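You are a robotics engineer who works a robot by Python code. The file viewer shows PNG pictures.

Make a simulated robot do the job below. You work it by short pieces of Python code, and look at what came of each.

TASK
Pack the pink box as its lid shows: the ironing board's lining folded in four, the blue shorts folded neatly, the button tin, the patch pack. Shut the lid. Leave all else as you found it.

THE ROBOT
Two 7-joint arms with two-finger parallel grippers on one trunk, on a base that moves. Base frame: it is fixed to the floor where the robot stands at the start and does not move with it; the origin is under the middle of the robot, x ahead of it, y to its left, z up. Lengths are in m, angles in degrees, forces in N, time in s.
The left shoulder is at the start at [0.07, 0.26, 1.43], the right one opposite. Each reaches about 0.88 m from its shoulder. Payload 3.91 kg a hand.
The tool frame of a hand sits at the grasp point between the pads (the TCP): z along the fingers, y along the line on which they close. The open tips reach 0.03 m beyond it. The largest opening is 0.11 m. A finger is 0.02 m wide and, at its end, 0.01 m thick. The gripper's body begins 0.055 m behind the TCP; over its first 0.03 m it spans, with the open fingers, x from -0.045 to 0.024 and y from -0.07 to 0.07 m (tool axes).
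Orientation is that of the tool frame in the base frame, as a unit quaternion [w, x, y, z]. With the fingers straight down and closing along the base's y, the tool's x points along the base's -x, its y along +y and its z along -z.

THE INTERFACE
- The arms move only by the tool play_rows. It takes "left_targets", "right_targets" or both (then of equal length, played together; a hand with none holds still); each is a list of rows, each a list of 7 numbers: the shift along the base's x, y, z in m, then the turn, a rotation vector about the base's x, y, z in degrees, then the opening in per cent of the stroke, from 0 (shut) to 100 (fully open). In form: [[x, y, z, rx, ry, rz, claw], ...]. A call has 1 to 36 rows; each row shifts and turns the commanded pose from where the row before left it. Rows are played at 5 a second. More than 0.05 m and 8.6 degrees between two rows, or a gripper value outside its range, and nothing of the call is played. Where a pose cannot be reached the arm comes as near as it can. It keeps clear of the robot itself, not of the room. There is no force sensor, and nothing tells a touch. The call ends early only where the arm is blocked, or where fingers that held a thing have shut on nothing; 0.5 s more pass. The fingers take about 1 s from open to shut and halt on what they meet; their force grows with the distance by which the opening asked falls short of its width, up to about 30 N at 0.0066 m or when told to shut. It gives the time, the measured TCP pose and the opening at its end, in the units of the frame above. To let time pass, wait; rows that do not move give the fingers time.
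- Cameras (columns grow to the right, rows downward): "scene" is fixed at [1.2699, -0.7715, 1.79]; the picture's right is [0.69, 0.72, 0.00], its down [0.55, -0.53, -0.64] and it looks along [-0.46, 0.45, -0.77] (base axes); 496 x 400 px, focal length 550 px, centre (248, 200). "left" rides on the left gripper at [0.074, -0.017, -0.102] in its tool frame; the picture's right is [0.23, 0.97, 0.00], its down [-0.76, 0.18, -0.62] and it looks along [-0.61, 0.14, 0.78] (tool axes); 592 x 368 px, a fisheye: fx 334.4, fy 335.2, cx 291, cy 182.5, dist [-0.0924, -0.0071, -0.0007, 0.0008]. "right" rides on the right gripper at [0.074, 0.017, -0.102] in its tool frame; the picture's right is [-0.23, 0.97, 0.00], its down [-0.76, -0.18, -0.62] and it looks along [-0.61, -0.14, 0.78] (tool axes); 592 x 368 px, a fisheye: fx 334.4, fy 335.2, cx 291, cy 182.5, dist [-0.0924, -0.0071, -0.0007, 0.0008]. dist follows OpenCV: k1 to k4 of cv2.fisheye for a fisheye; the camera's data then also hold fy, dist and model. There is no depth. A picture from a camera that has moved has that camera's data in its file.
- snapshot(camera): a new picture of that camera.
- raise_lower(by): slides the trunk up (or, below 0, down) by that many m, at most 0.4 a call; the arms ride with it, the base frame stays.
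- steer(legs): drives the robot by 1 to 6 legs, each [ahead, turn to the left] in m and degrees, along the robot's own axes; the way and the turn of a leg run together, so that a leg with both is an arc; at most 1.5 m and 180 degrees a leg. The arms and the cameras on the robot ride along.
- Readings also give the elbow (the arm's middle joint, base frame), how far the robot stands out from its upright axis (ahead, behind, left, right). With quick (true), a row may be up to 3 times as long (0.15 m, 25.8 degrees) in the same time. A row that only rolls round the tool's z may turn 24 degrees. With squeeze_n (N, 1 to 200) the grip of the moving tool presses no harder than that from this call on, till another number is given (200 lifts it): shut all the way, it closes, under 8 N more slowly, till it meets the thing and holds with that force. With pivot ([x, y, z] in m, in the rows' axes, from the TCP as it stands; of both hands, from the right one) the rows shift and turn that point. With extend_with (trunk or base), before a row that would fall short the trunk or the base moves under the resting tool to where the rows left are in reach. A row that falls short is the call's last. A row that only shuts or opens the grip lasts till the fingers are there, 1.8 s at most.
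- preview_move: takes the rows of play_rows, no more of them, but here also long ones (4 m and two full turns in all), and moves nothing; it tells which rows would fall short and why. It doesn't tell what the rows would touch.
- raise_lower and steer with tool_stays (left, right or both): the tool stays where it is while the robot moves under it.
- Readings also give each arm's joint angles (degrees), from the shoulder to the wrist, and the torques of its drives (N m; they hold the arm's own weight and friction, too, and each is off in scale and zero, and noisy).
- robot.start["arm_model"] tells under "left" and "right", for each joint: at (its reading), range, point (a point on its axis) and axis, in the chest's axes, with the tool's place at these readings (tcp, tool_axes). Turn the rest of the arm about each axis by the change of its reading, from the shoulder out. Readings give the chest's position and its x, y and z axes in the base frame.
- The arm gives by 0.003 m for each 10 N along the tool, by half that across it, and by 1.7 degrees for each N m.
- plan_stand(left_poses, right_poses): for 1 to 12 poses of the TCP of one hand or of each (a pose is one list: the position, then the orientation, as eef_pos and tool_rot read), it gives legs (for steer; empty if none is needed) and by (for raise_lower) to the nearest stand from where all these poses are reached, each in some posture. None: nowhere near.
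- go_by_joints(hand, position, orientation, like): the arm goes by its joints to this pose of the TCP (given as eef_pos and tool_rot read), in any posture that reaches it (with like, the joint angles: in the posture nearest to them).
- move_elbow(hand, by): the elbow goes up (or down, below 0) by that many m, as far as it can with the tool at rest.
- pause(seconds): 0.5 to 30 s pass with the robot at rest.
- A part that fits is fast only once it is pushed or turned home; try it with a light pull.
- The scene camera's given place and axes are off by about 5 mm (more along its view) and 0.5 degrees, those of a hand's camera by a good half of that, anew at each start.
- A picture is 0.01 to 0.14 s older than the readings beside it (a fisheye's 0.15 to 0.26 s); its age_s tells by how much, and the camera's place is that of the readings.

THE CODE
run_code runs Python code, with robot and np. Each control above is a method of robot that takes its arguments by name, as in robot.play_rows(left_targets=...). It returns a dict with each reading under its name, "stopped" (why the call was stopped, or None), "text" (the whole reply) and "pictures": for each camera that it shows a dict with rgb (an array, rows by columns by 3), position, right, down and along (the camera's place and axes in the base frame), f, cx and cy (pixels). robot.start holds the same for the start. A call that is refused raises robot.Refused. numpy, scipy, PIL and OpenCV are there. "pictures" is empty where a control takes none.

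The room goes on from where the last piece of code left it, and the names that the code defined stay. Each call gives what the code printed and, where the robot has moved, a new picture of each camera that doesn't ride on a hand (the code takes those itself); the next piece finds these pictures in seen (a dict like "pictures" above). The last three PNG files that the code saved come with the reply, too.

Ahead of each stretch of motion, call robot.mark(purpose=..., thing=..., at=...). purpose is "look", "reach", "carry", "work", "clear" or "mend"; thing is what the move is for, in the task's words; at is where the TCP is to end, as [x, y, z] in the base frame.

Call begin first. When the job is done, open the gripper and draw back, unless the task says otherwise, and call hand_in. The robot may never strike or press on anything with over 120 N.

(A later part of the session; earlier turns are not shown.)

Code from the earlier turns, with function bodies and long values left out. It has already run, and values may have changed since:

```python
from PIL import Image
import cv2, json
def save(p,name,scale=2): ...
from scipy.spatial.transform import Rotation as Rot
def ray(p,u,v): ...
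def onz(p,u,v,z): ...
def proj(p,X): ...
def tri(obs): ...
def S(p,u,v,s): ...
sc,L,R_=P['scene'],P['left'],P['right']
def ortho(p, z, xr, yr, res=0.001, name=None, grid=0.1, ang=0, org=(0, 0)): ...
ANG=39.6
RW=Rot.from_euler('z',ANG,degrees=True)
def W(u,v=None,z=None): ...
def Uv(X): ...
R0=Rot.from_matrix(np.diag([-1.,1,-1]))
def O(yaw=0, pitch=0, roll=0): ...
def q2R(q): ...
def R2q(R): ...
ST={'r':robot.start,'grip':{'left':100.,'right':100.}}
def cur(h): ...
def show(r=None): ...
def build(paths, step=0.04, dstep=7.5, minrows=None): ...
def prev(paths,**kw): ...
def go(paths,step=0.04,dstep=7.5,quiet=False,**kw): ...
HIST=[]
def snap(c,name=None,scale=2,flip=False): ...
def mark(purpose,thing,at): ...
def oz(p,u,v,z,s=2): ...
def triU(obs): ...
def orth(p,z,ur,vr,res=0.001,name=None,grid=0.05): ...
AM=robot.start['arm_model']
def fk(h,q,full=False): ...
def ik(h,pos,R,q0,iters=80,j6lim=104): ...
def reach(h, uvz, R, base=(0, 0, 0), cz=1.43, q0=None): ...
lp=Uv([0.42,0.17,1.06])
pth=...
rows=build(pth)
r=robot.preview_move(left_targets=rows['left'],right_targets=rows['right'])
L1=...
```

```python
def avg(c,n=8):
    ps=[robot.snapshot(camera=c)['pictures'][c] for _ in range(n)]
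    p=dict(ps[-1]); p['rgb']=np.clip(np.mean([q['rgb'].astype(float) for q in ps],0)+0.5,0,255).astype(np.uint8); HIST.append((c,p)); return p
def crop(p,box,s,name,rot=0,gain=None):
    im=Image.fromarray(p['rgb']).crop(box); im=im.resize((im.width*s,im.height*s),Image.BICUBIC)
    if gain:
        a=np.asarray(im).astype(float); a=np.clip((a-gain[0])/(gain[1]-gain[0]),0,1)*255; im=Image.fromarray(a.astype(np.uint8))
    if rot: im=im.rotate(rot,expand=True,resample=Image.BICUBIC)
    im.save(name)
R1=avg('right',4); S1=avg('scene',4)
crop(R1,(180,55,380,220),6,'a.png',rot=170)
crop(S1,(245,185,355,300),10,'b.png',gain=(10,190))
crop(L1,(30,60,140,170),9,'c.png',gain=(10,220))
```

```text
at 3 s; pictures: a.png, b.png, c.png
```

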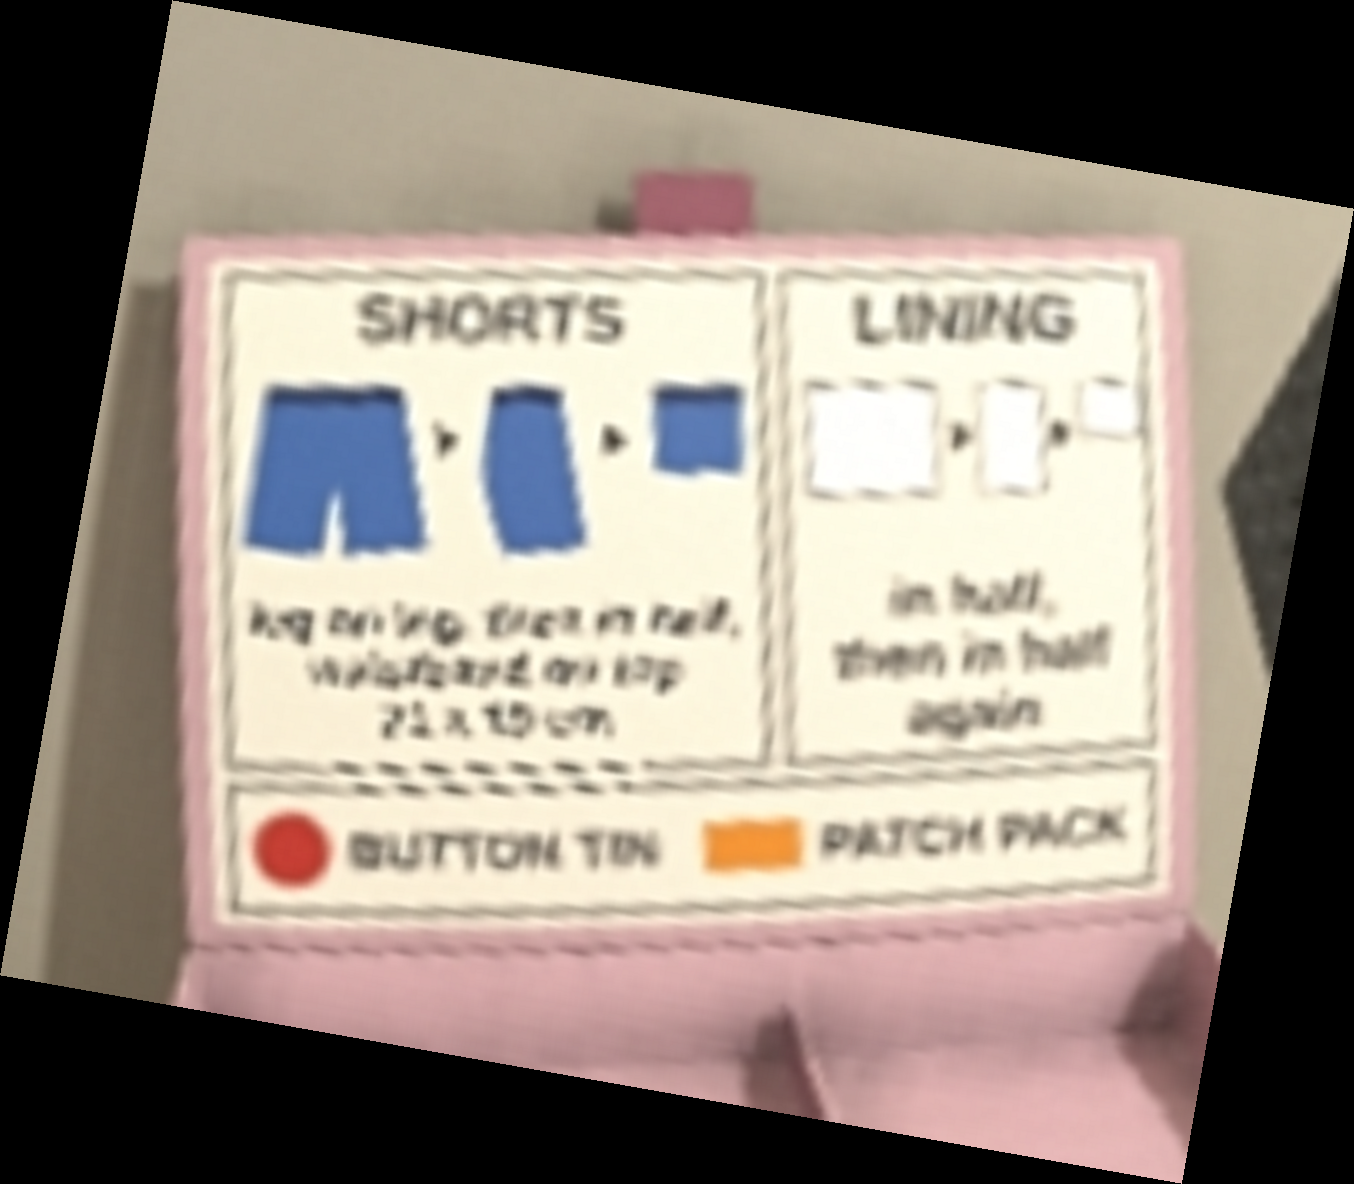

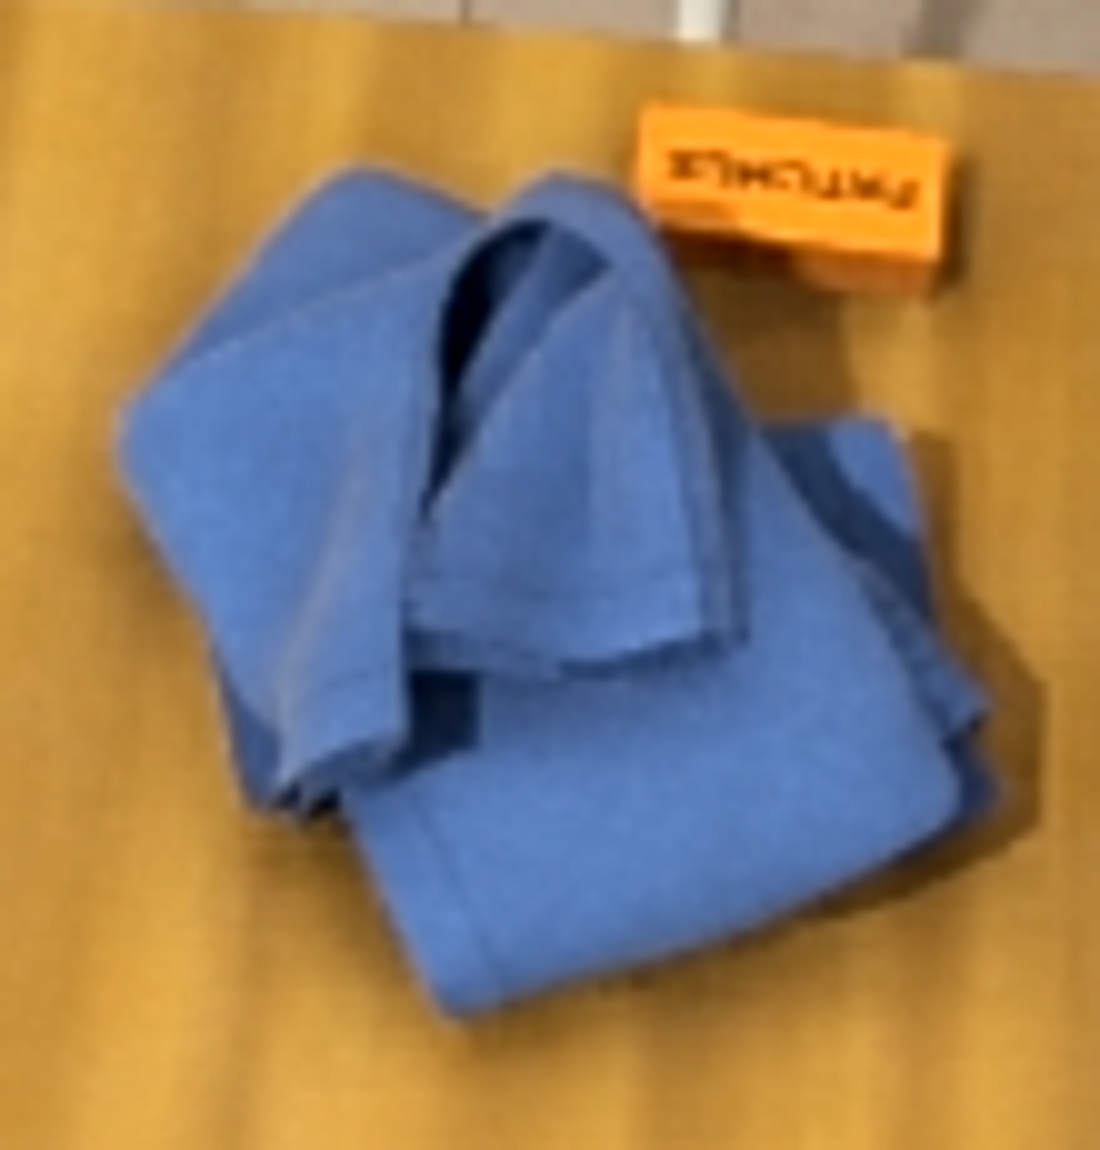

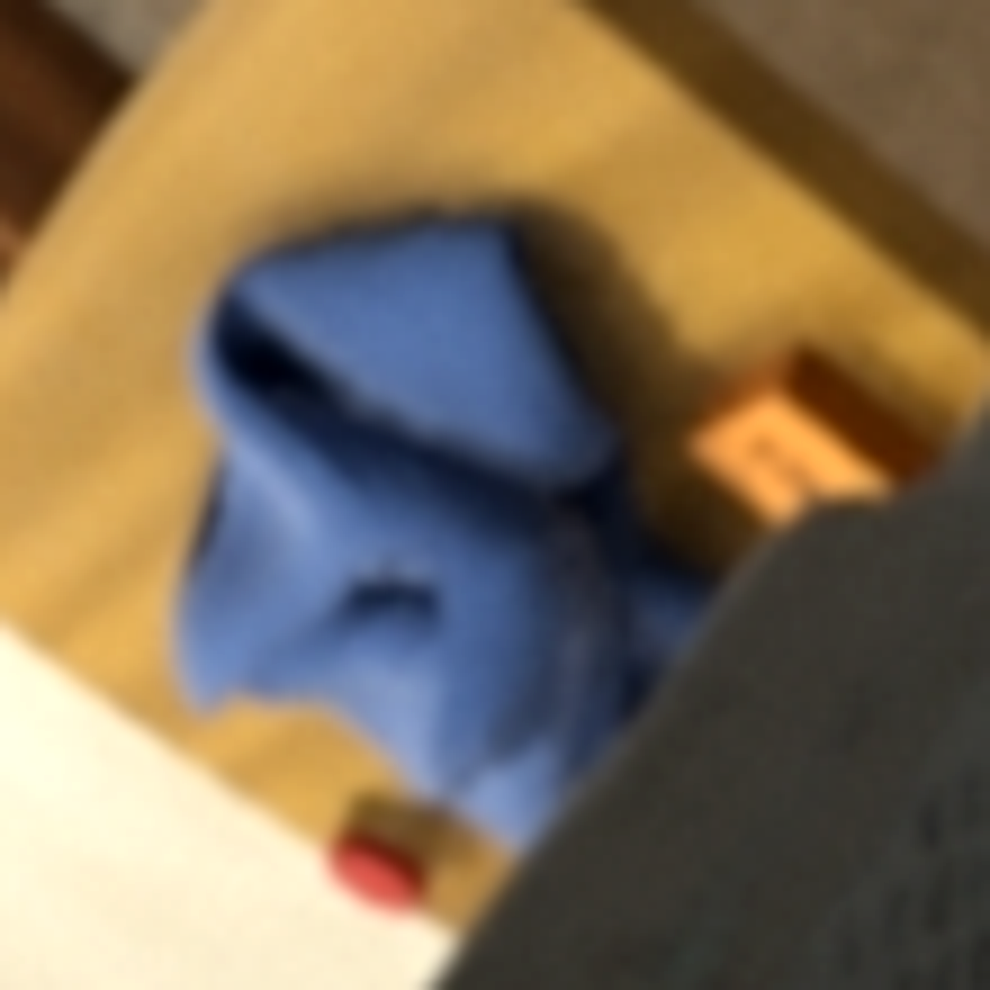

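```python
orth(S1,0.0,(-1.2,1.3),(-1.4,1.3),0.0025,'a.png',grid=0.2);
orth(R_,0.0,(-0.4,1.4),(-1.8,0.4),0.002,'b.png',grid=0.2);
print('box rim FL',triU([S(S1,1096,533,3),S(R1,716,-8,2)]))
print('box rim FR',triU([S(S1,1107,1062,3),S(R1,263,107,2)]))
print('tin',triU([S(S1,1002,993,3),S(R1,286,26,2)]))
print('divider T',triU([S(S1,1190,838,3),S(R1,449,58,2)]))
print('divider R',triU([S(S1,1197,1068,3),S(R1,300,103,2)]))
print('lining far right',triU([S(S1,1174,126,3),S(L1,969,277,2),S(L,1155,312,2),S(R1,1082,61,2)]))
print('box rim back left',triU([S(R1,700,131,2),S(L1,513,431,2)]))
print('table corner',triU([S(S1,733,551,3),S(L1,146,77,2),S(L,212,80,2)]))
print('table corner R',triU([S(S1,648,1062,3),S(L1,32,236,2),S(L,0,358,2)]))
```

```text
box rim FL (array([ 0.6599, -0.5169,  0.8471]), [0.0003, 0.0003])
box rim FR (array([ 0.6548, -0.9575,  0.8556]), [0.0003, 0.0003])
tin (array([ 0.5949, -0.8997,  0.8151]), [0.0015, 0.0015])
divider T (array([ 0.7194, -0.7766,  0.8285]), [0.0008, 0.0008])
divider R (array([ 0.7134, -0.9437,  0.8288]), [0.0012, 0.0012])
lining far right (array([ 0.7311, -0.0075,  0.8762]), [0.0095, 0.0071, 0.0034, 0.0111])
box rim back left (array([ 0.9407, -0.5211,  0.8603]), [0.0044, 0.0044])
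table corner (array([ 0.368 , -0.5201,  0.7932]), [0.0087, 0.0039, 0.0056])
table corner R (array([ 0.3686, -0.9607,  0.7915]), [0.0053, 0.0069, 0.0023])
at 3 s; pictures: a.png, b.png
```

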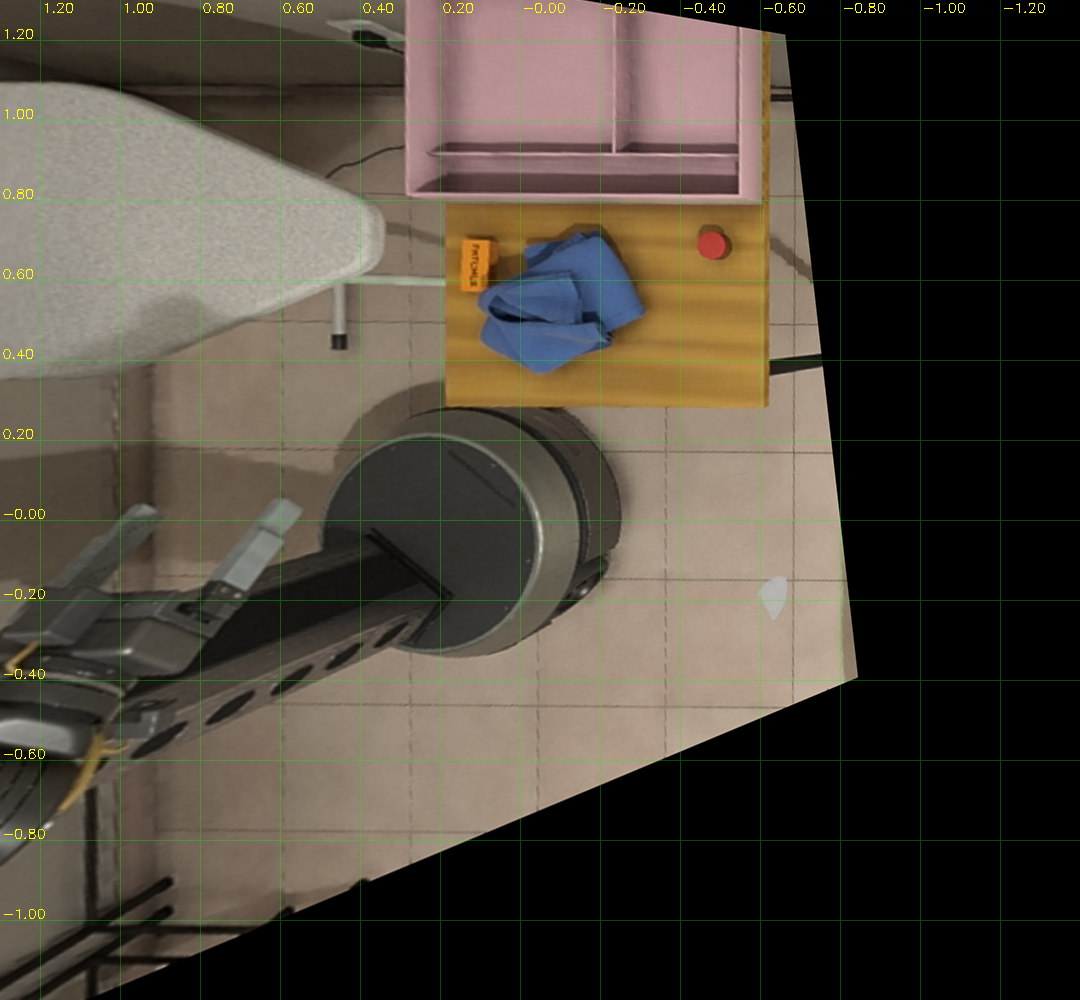

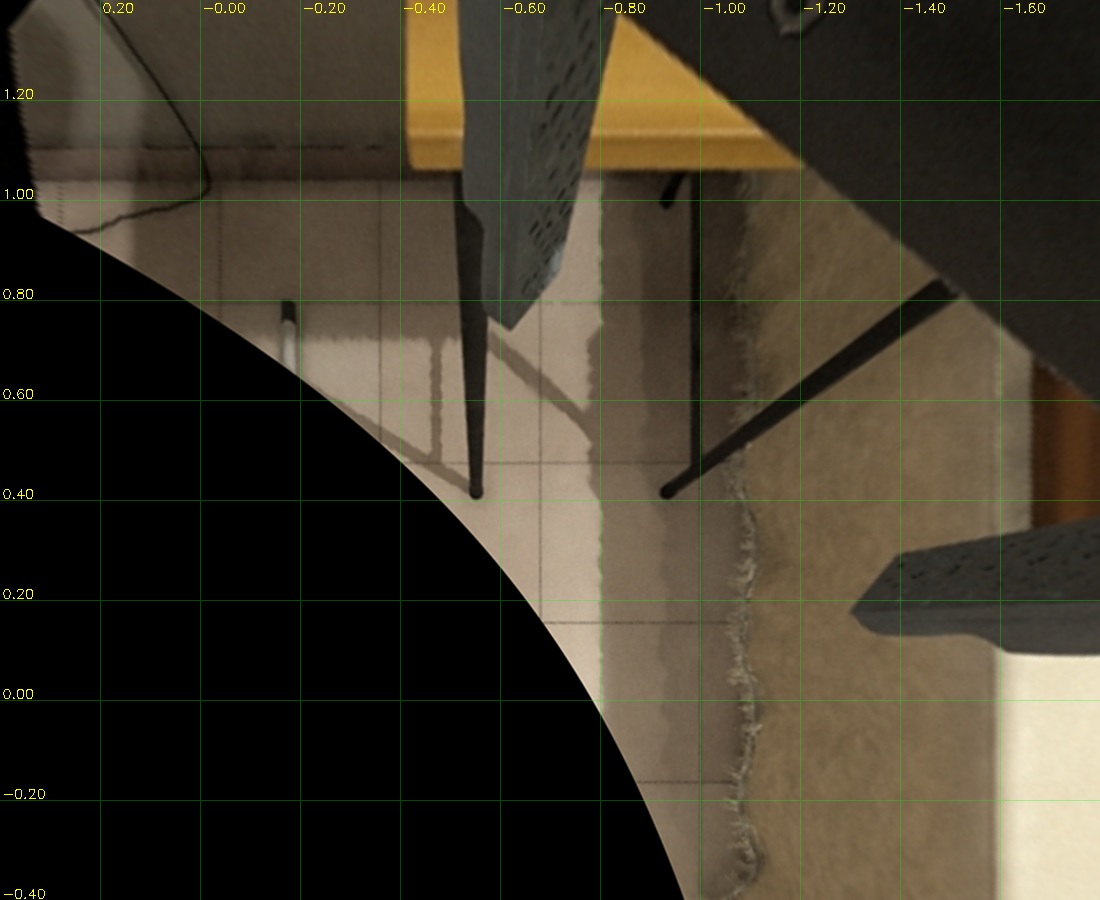

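```python
def steer(legs,**kw):
    r=robot.steer(legs=legs,**kw); ST['r']=r
    if r['stopped']: print(r['text'][:600])
    show(); return r
def trunk(by,**kw):
    r=robot.raise_lower(by=by,**kw); ST['r']=r
    if r['stopped']: print(r['text'][:600])
    show(); return r
mark('reach',"the ironing board's lining",(0.42,0.19,1.06))
steer([[0,43]])
L2=snap('left','left.png'); R2=snap('right','right.png'); S2=snap('scene')
orth(L2,0.872,(0.3,1.0),(-0.3,0.8),0.001,'a.png');
```

```text
t 5.4 stopped None base [ 0.0015 -0.0015] 3.5 chest z 1.4301
  left UVz [0.4092 0.1945 1.06  ] ypr [ 3.2 25.9  0.2] w 0.1099 j [5.9, 14.2, -31.3, 131.5, 3.9, -107.1, 30.1] elb [0.1137 0.3446 1.064 ]
  right UVz [ 0.67   -0.2779  1.1893] ypr [46.1 46.2  0. ] w 0.1099 j [53.3, -17.1, 56.7, 94.2, -11.4, -113.1, -71.6] elb [ 0.3864 -0.151   1.223 ]
at 5 s; pictures: scene, left.png, right.png, a.png
```

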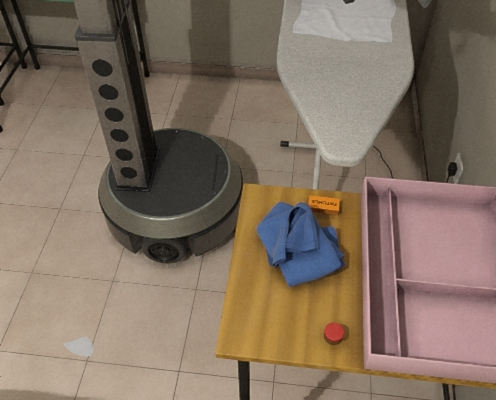

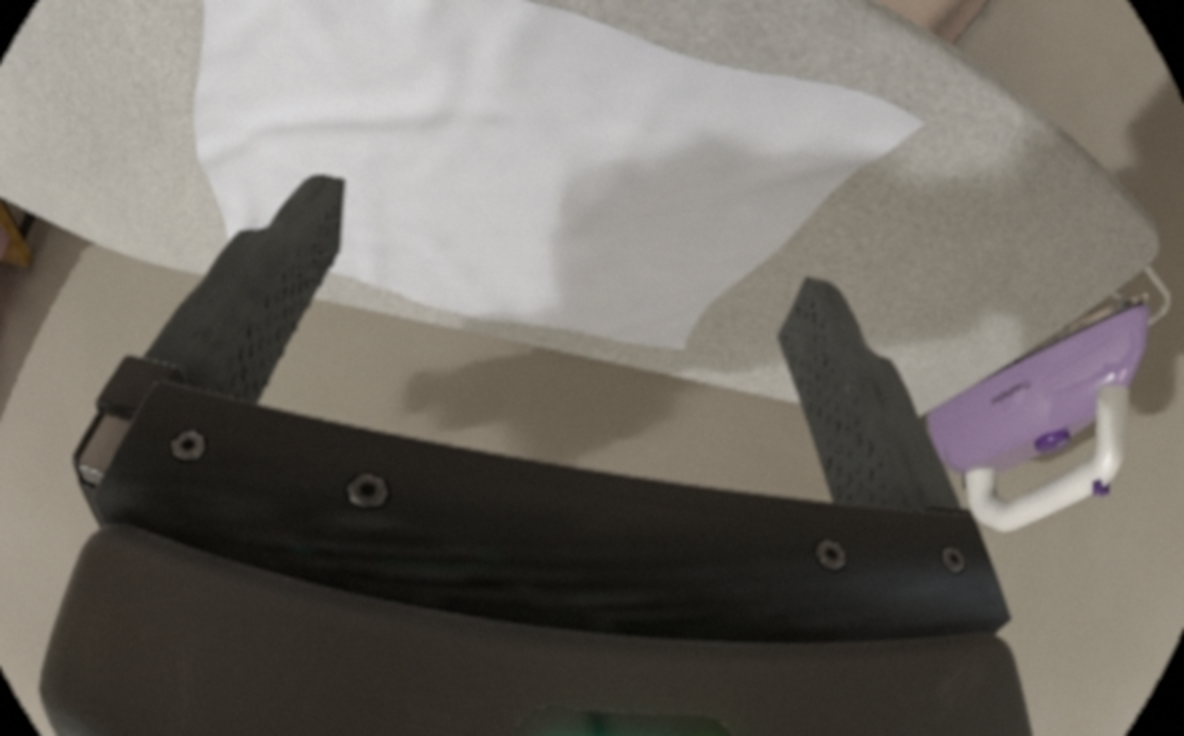

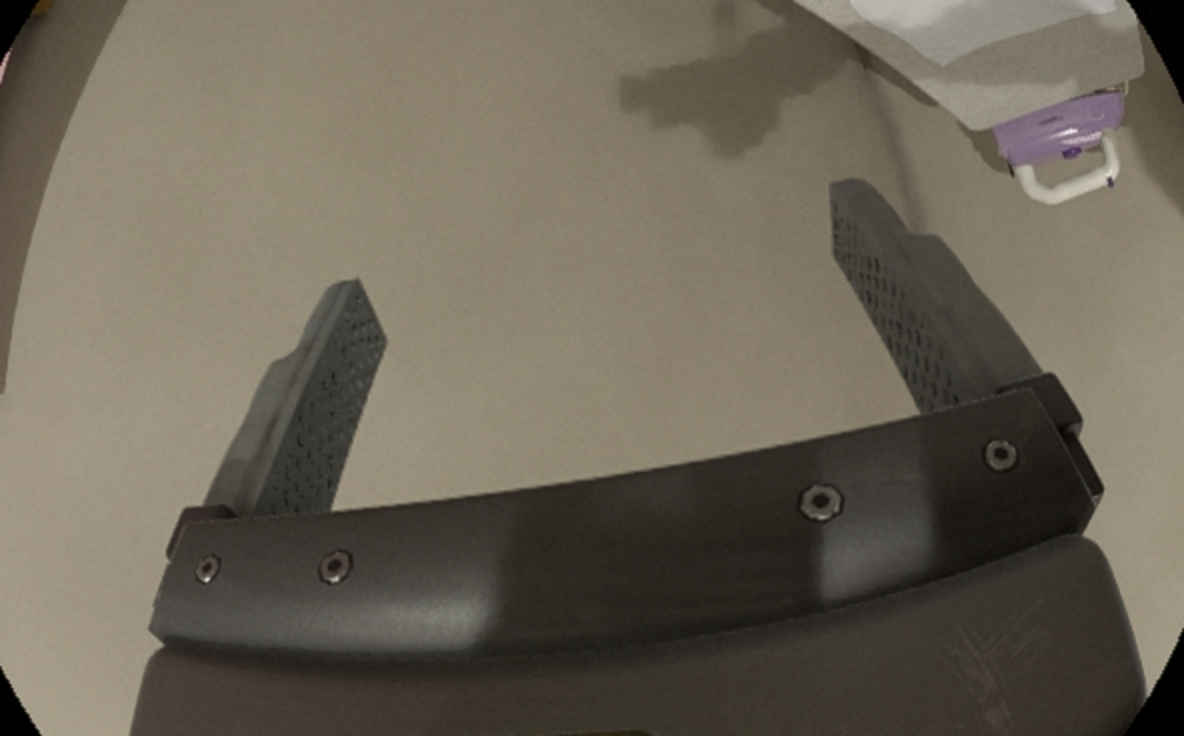

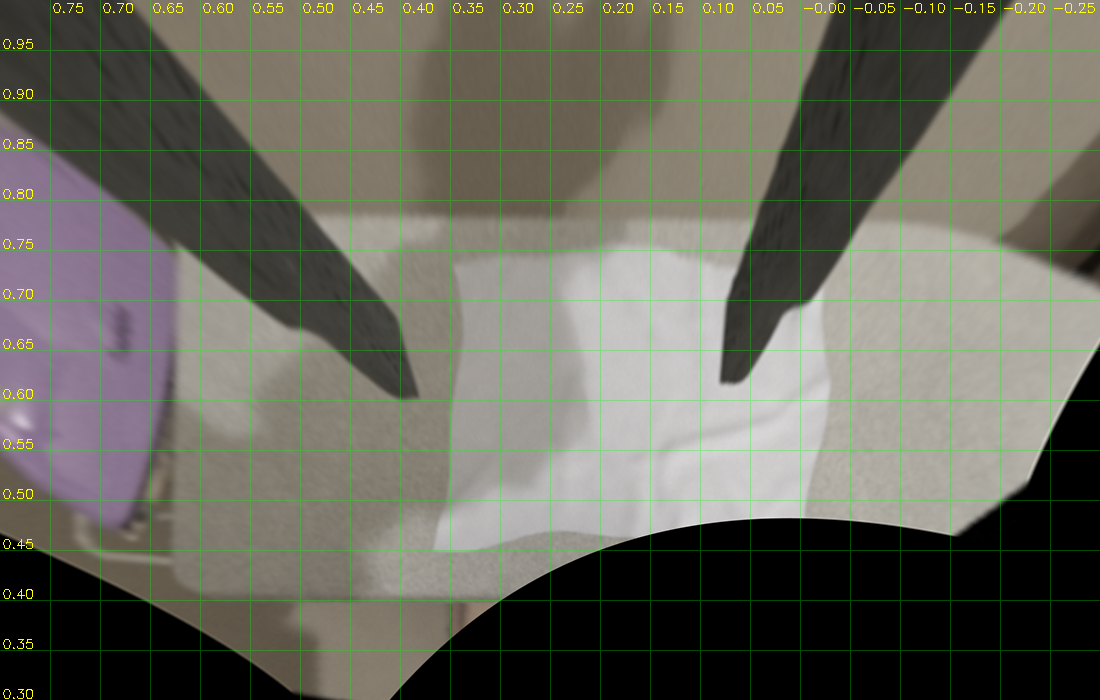

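```python
print('FL',triU([S(L2,685,348,2),S(R2,943,65,2)]))
print('NL',triU([S(L2,924,122,2),S(R2,1115,11,2)]))
print('FR',triU([S(L1,969,277,2),S(L,1155,312,2)]),triU([S(S1,1174,126,3),S(L1,969,277,2)]))
for z in (0.86,0.87,0.88):
    print(z,'FR',oz(S1,1174,126,z,3),oz(L1,969,277,z),oz(L,1155,312,z),oz(R1,1082,61,z))
    print(z,'NR',oz(S1,880,98,z,3),'FL',oz(L2,685,348,z),oz(R2,943,65,z),'NL',oz(L2,924,122,z),oz(R2,1115,11,z))
a=orth(L1,0.872,(0.35,0.85),(-0.55,0.45),0.001); b=orth(S2,0.872,(0.35,0.85),(-0.55,0.45),0.001)
Image.fromarray(np.vstack([a,b])).save('a.png')
crop(L2,(80,0,480,200),3,'b.png',gain=(110,230))
```

```text
FL (array([0.7217, 0.3433, 0.8803]), [0.0018, 0.0018])
NL (array([0.4438, 0.3595, 0.8826]), [0.0011, 0.0011])
FR (array([ 0.721 , -0.0157,  0.88  ]), [0.0, 0.0]) (array([ 0.738 , -0.0111,  0.8747]), [0.0051, 0.0051])
0.86 FR [0.7454 0.0198 0.86  ] [ 0.7531 -0.0105  0.86  ] [0.7462 0.0074 0.86  ] [0.7562 0.0385 0.86  ]
0.86 NR [0.4583 0.0355 0.86  ] FL [0.7535 0.3559 0.86  ] [0.7325 0.3909 0.86  ] NL [0.4562 0.3761 0.86  ] [0.4353 0.4116 0.86  ]
0.87 FR [0.7426 0.0045 0.87  ] [ 0.7371 -0.0131  0.87  ] [ 0.7336 -0.0042  0.87  ] [0.7395 0.0188 0.87  ]
0.87 NR [0.4586 0.02   0.87  ] FL [0.7361 0.3488 0.87  ] [0.7279 0.3694 0.87  ] NL [0.4502 0.3682 0.87  ] [0.4392 0.3895 0.87  ]
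0.88 FR [ 0.7398 -0.0108  0.88  ] [ 0.7211 -0.0157  0.88  ] [ 0.721  -0.0157  0.88  ] [ 0.7228 -0.001   0.88  ]
0.88 NR [0.4589 0.0045 0.88  ] FL [0.7187 0.3417 0.88  ] [0.7233 0.3479 0.88  ] NL [0.4442 0.3604 0.88  ] [0.4432 0.3673 0.88  ]
at 5 s; pictures: a.png, b.png
```

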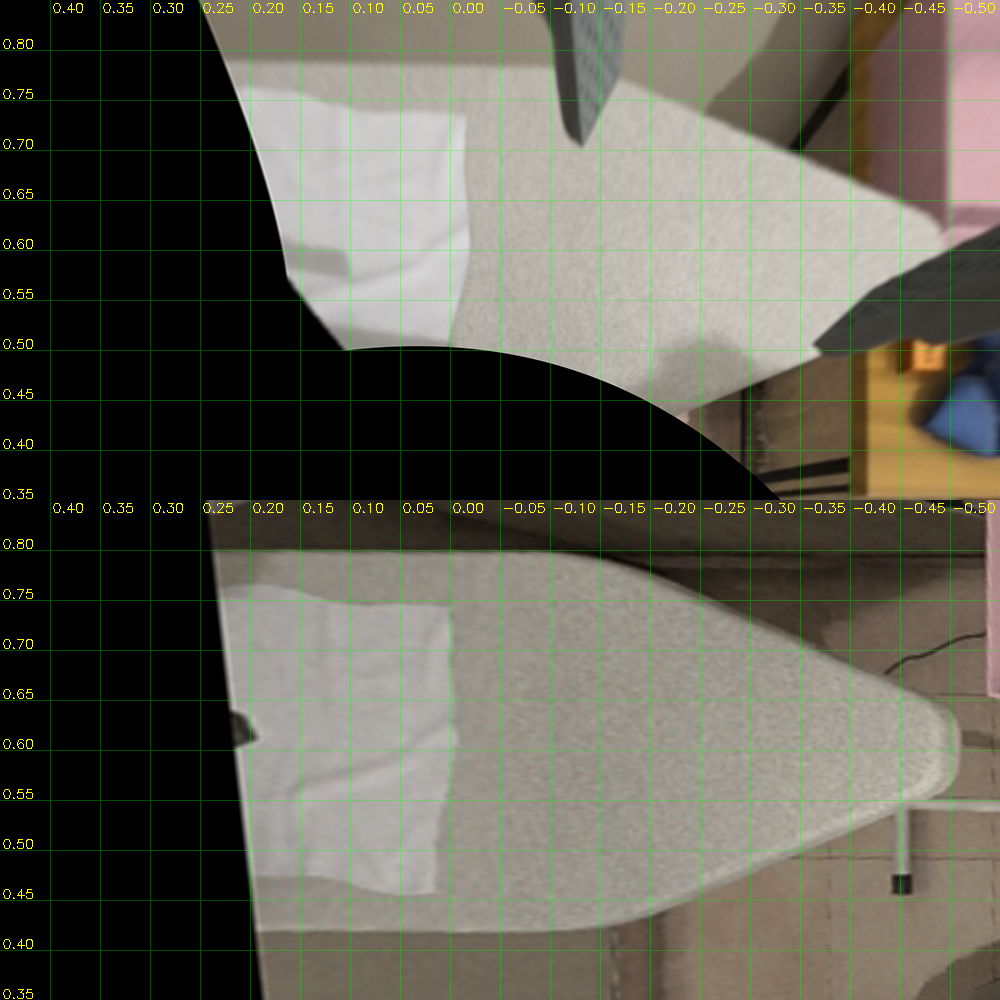

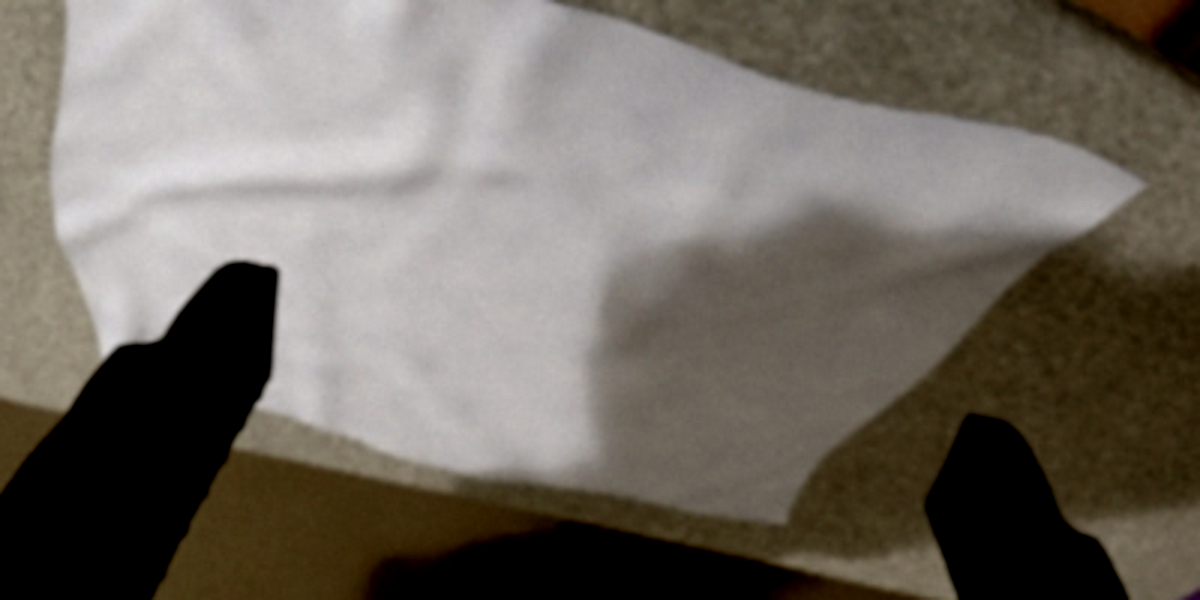

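```python
def tool2w(h,X,r=None):
    r=r or ST['r']; return np.array(r[h+'_eef_pos'])+q2R(r[h+'_tool_rot']).apply(X)
def overlay(p,pts,box,s,name,lines=None,gain=None):
    im=Image.fromarray(p['rgb']).crop(box); im=np.array(im.resize((im.width*s,im.height*s),Image.BICUBIC))
    if gain: im=(np.clip((im.astype(float)-gain[0])/(gain[1]-gain[0]),0,1)*255).astype(np.uint8)
    for X in pts:
        u,v=proj(p,X); cv2.circle(im,(int((u+0.5-box[0])*s),int((v+0.5-box[1])*s)),3,(255,0,0),-1)
    if name: Image.fromarray(im).save(name)
    return im
for h,p,n in(('left',L2,'a.png'),('right',R2,'b.png')):
    pts=[tool2w(h,[x,y,z]) for x in(-0.01,0.01) for y in(-0.055,0.055) for z in(0.03,0.02,0.01,0,-0.02)]+[tool2w(h,[x,y,0.03]) for x in(-0.01,0.01) for y in(-0.065,0.065)]
    overlay(p,pts,(70,70,510,270),3,n,gain=(0,170))
crop(S1,(160,30,230,135),10,'c.png')
```

```text
at 5 s; pictures: a.png, b.png, c.png
```

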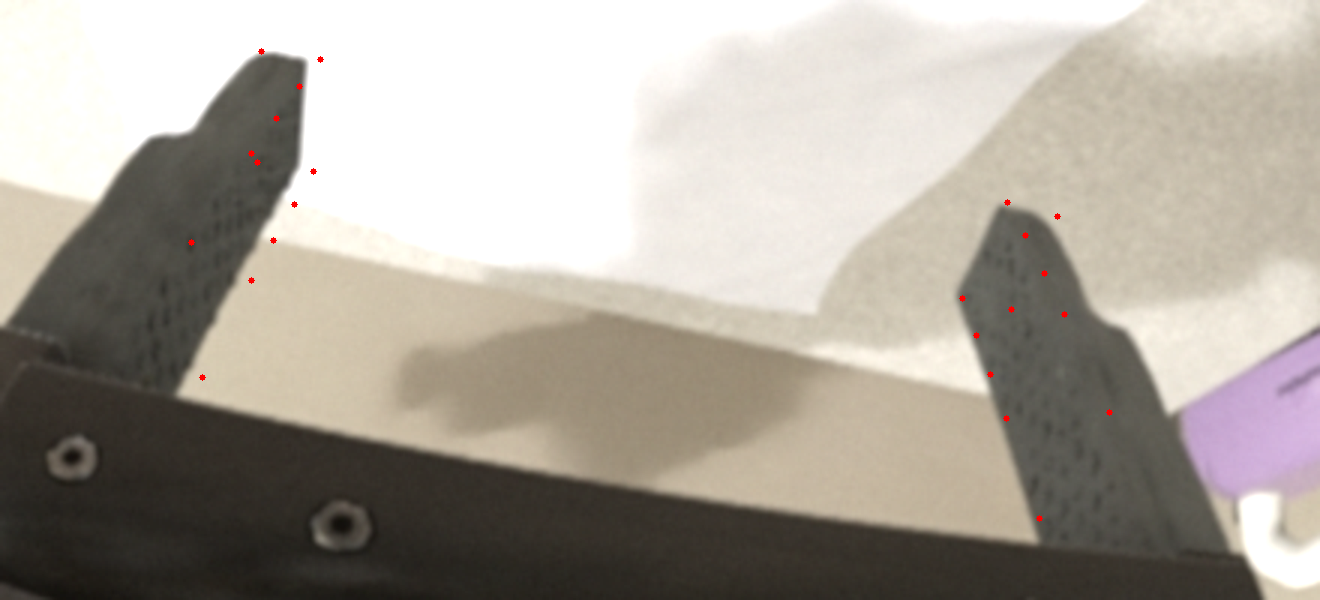

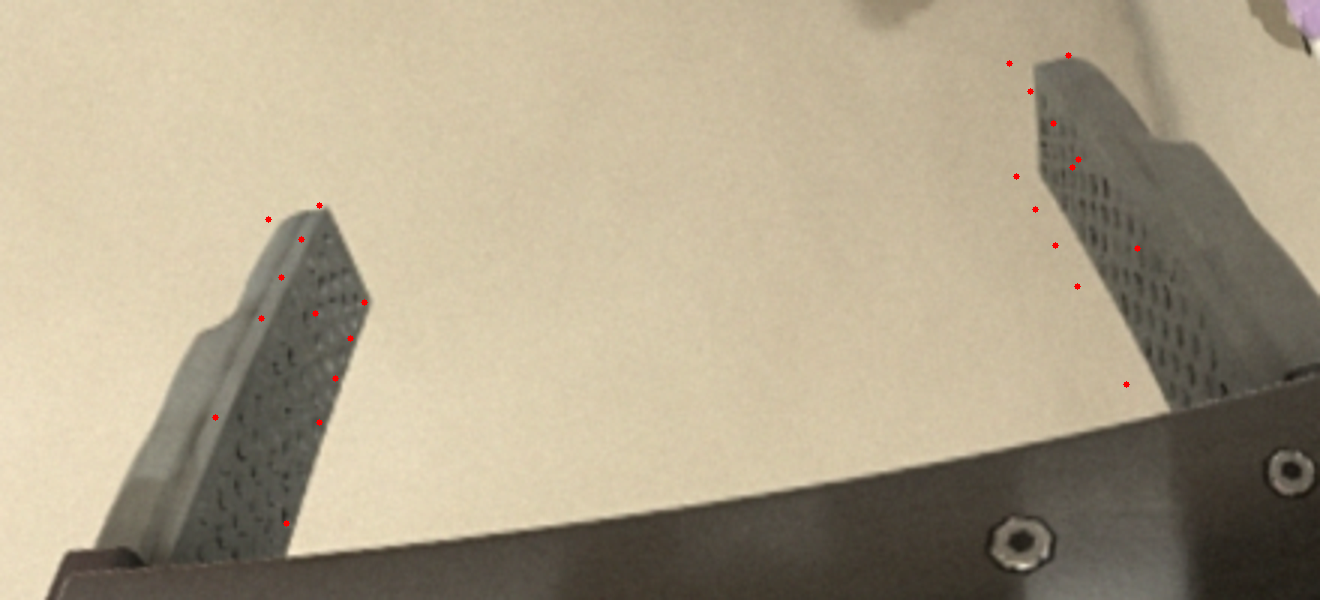

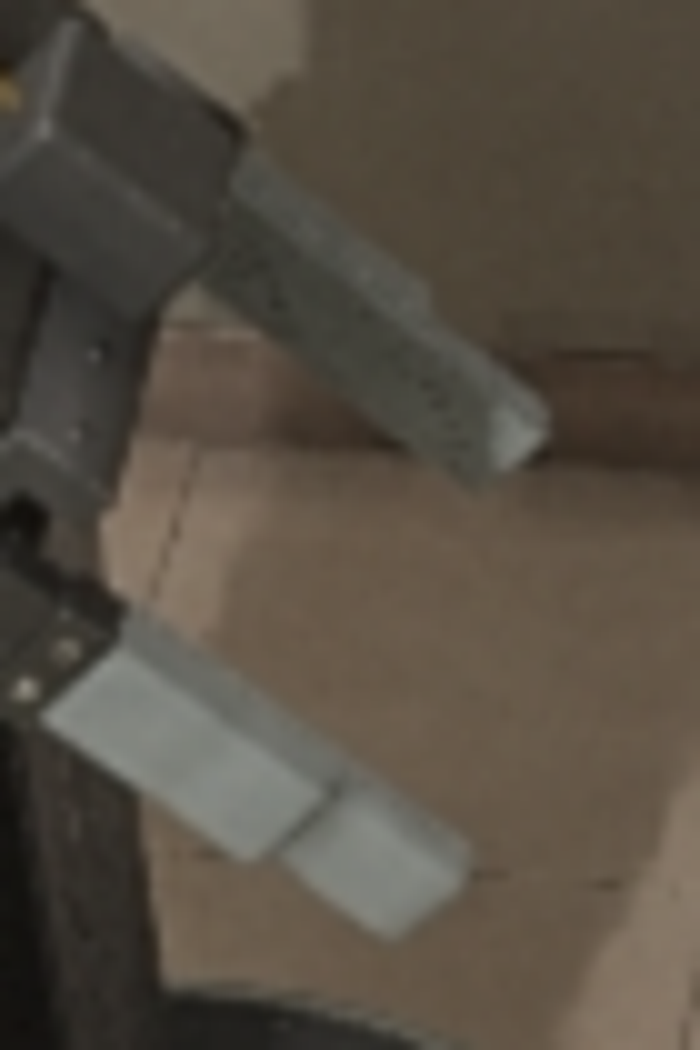

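```python
def sols(h,uvz,R,base,cz=1.43,j6lim=112):
    out=[]
    for q0 in ([20,0,0,80,0,-95,0],[20,30,0,80,0,-90,0],[40,50,30,80,-30,-70,0],[40,50,-30,80,30,-70,0],[30,-15,30,80,0,-90,0],[30,-15,-30,80,0,-90,0],[30,75,50,80,0,-60,0],[30,75,-50,80,0,-60,0]):
        Rb=RW*Rot.from_euler('z',base[2],degrees=True)
        pos=Rb.inv().apply(W(uvz)-W(base[0],base[1],cz))
        q,e=ik(h,pos,Rb.inv()*R,q0,j6lim=j6lim)
        if e<1.5e-3:
            el=Uv(Rb.apply(fk(h,q,True)[3][3])+W(base[0],base[1],cz)); out.append((np.round(q).astype(int).tolist(),np.round(el,2).tolist()))
    return sorted(out,key=lambda s:s[1][2])
base=(0.12,0.07,18)
for h,p,R in [('right',(0.70,0.335,0.91),O(0,0)),('right',(0.70,0.335,0.91),O(0,10,10)),('right',(0.70,0.17,1.02),O(0,20,20)),('right',(0.70,0.0,0.925),O(0,10,40)),
              ('left',(0.465,0.35,0.91),O(0,0)),('left',(0.465,0.18,1.02),O(0,25,15)),('left',(0.465,0.01,0.925),O(0,10,35))]:
    s=sols(h,p,R,base); print(h,p); [print('    ',x) for x in (s[:1]+s[len(s)//2:len(s)//2+1]+s[-1:])]
```

```text
right (0.7, 0.335, 0.91)
right (0.7, 0.335, 0.91)
right (0.7, 0.17, 1.02)
     ([18, -12, -11, 94, 10, -88, 17], [0.38, -0.03, 1.09])
     ([18, -12, -12, 94, 15, -88, 13], [0.38, -0.03, 1.09])
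     ([25, -8, 0, 88, -68, -85, 85], [0.43, -0.05, 1.1])
right (0.7, 0.0, 0.925)
     ([29, -19, 45, 82, 51, -100, -72], [0.42, 0.0, 1.12])
     ([29, -23, 54, 86, 20, -99, -50], [0.41, 0.02, 1.13])
     ([37, -21, 83, 80, -61, -100, 7], [0.44, 0.02, 1.14])
left (0.465, 0.35, 0.91)
     ([3, -2, -14, 101, -5, -104, 1], [0.16, 0.33, 1.05])
     ([2, -5, -9, 101, -17, -105, 7], [0.16, 0.32, 1.05])
     ([6, -16, 13, 97, -62, -109, 30], [0.2, 0.27, 1.07])
left (0.465, 0.18, 1.02)
left (0.465, 0.01, 0.925)
at 5 s; pictures: none, as the robot has not moved
```

```python
def T(fwd=0,left=0,yaw=0):
    return RW*Rot.from_euler('y',-fwd,degrees=True)*Rot.from_euler('x',left,degrees=True)*Rot.from_euler('z',yaw,degrees=True)*R0
def tip(uvz,R,g=None,n=1):
    return (np.array(uvz,float)-0.03*Uv(R.apply([0,0,1])),R,g,n)
def tipnow(h):
    p,R=cur(h); return Uv(p+R.apply([0,0,0.03]))
def chk(paths,**kw):
    rows=build(paths,**kw); n=len(list(rows.values())[0])
    if n>36:
        rows=build(paths,step=10,dstep=1000)
    r=robot.preview_move(**{h+'_targets':v for h,v in rows.items()})
    ok='every row is in reach' in r['text']
    print(n,'rows:',r['text'][:700]); return ok
mark('reach',"the ironing board's lining",(0.52,0.27,1.06))
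steer([[0.13,6]])
L3=snap('left','left.png')
pth={'left':[tip((0.62,0.31,0.99),T(18,0,-45),60),tip((0.72,0.325,0.915),T(0,0,-90),36)],
     'right':[tip((0.76,-0.08,1.03),T(20,15,65),60),tip((0.72,0.005,0.915),T(0,0,90),36)]}
chk(pth)
```

```text
t 6.8 stopped None base [0.1288 0.0162] 9.1 chest z 1.4302
  left UVz [0.5109 0.2497 1.0613] ypr [ 9.2 26.1  0.1] w 0.1099 j [5.9, 14.2, -31.3, 131.5, 3.9, -107.1, 30.1] elb [0.2044 0.3695 1.064 ]
  right UVz [ 0.819  -0.1932  1.1916] ypr [52.2 46.3 -0.1] w 0.1099 j [53.3, -17.1, 56.7, 94.2, -11.4, -113.1, -71.6] elb [ 0.5268 -0.0958  1.223 ]
15 rows: left hand would fall short: row 2, 3, 4, 5, 6, 7, 8, 9, 10, 11, 12, 13, 14, 15 (row 2: the arm would meet the robot's body; short by 0.007 m and 3.0 degrees; another posture of the arm reaches the last pose; with extend_with the robot looks for a place from which the rows are in reach)
at 7 s; pictures: scene, left.png
```

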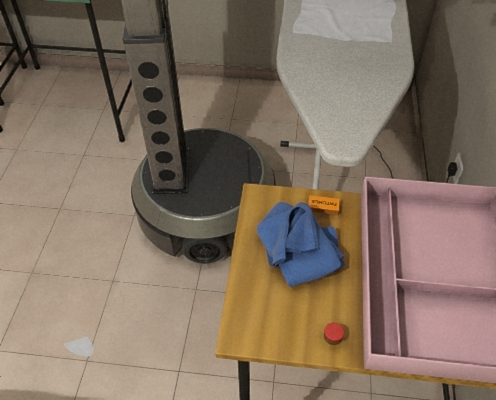

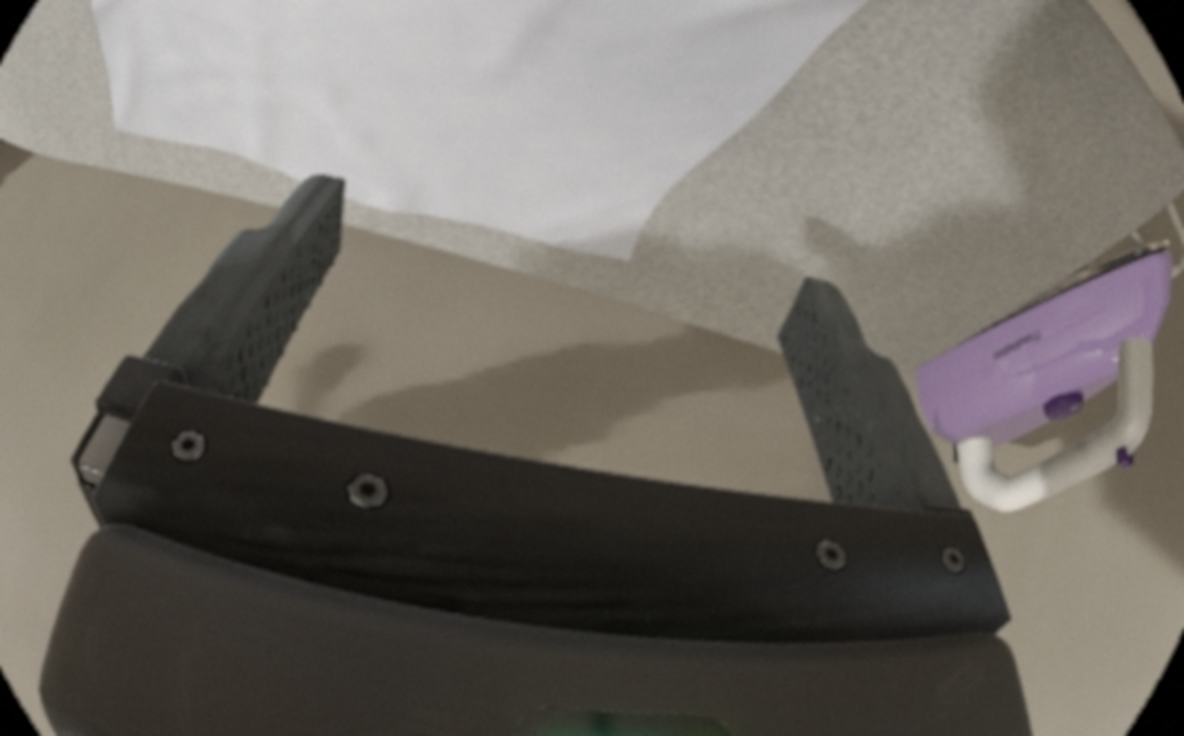

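```python
print('FL',triU([S(L2,685,348,2),S(L3,631,261,2),S(R2,943,65,2)]),oz(L3,631,261,0.88))
print('FR',triU([S(L1,969,277,2),S(L3,115,128,2),S(L,1155,312,2)]),oz(L3,115,128,0.88))
for mid,Rm in [((0.63,0.29,0.97),T(24,0,-20)),((0.63,0.29,0.96),T(26,0,-35)),((0.62,0.29,0.95),T(20,0,0))]:
    pth={'left':[tip(mid,Rm,60),tip((0.72,0.325,0.915),T(0,0,-90),36)],
     'right':[tip((0.76,-0.08,1.03),T(20,15,65),60),tip((0.72,0.005,0.915),T(0,0,90),36)]}
    if chk(pth): break
```

```text
FL (array([0.7222, 0.3443, 0.8802]), [0.0024, 0.001, 0.0014]) [0.7233 0.3455 0.88  ]
FR (array([ 0.717 , -0.0178,  0.8821]), [0.0014, 0.0014, 0.0013]) [ 0.7178 -0.0197  0.88  ]
15 rows: every row is in reach
at 7 s; pictures: scene
```

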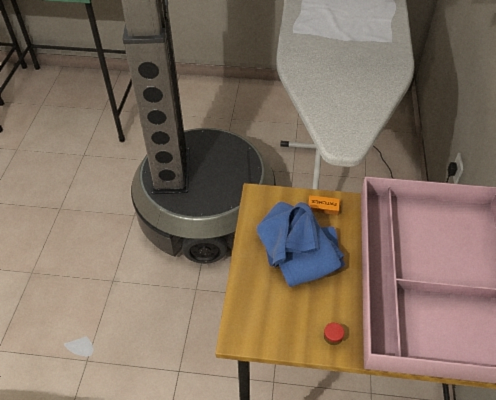

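```python
mark('reach',"the ironing board's lining",(0.72,0.325,0.945))
go(pth)
L4=snap('left','left.png'); R4=snap('right','right.png')
a=orth(L4,0.88,(0.4,0.85),(-0.1,0.45),0.001); b=orth(R4,0.88,(0.4,0.85),(-0.1,0.45),0.001)
Image.fromarray(np.hstack([a,b])).save('a.png')
print(ST['r']['left_joint torques'],ST['r']['right_joint torques'])
```

```text
t 11.6 stopped None base [0.1288 0.0162] 9.1 chest z 1.4304
  left UVz [0.7229 0.3262 0.9438] ypr [-90.2  -0.1  -0. ] w 0.0389 j [39.6, -1.4, -1.2, 51.5, -23.2, -91.2, -74.6] elb [0.4169 0.3157 1.159 ]
  right UVz [0.7231 0.0064 0.9434] ypr [89.8 -0.2 -0.1] w 0.0392 j [31.2, -8.9, -17.3, 64.5, 11.6, -97.0, -72.6] elb [ 0.444  -0.1285  1.127 ]
[19.47, -1.0, -0.38, 5.76, 0.26, -0.09, 0.29] [19.75, -5.48, -0.81, 7.73, -0.12, -0.23, -0.08]
at 12 s; pictures: scene, left.png, right.png, a.png
```

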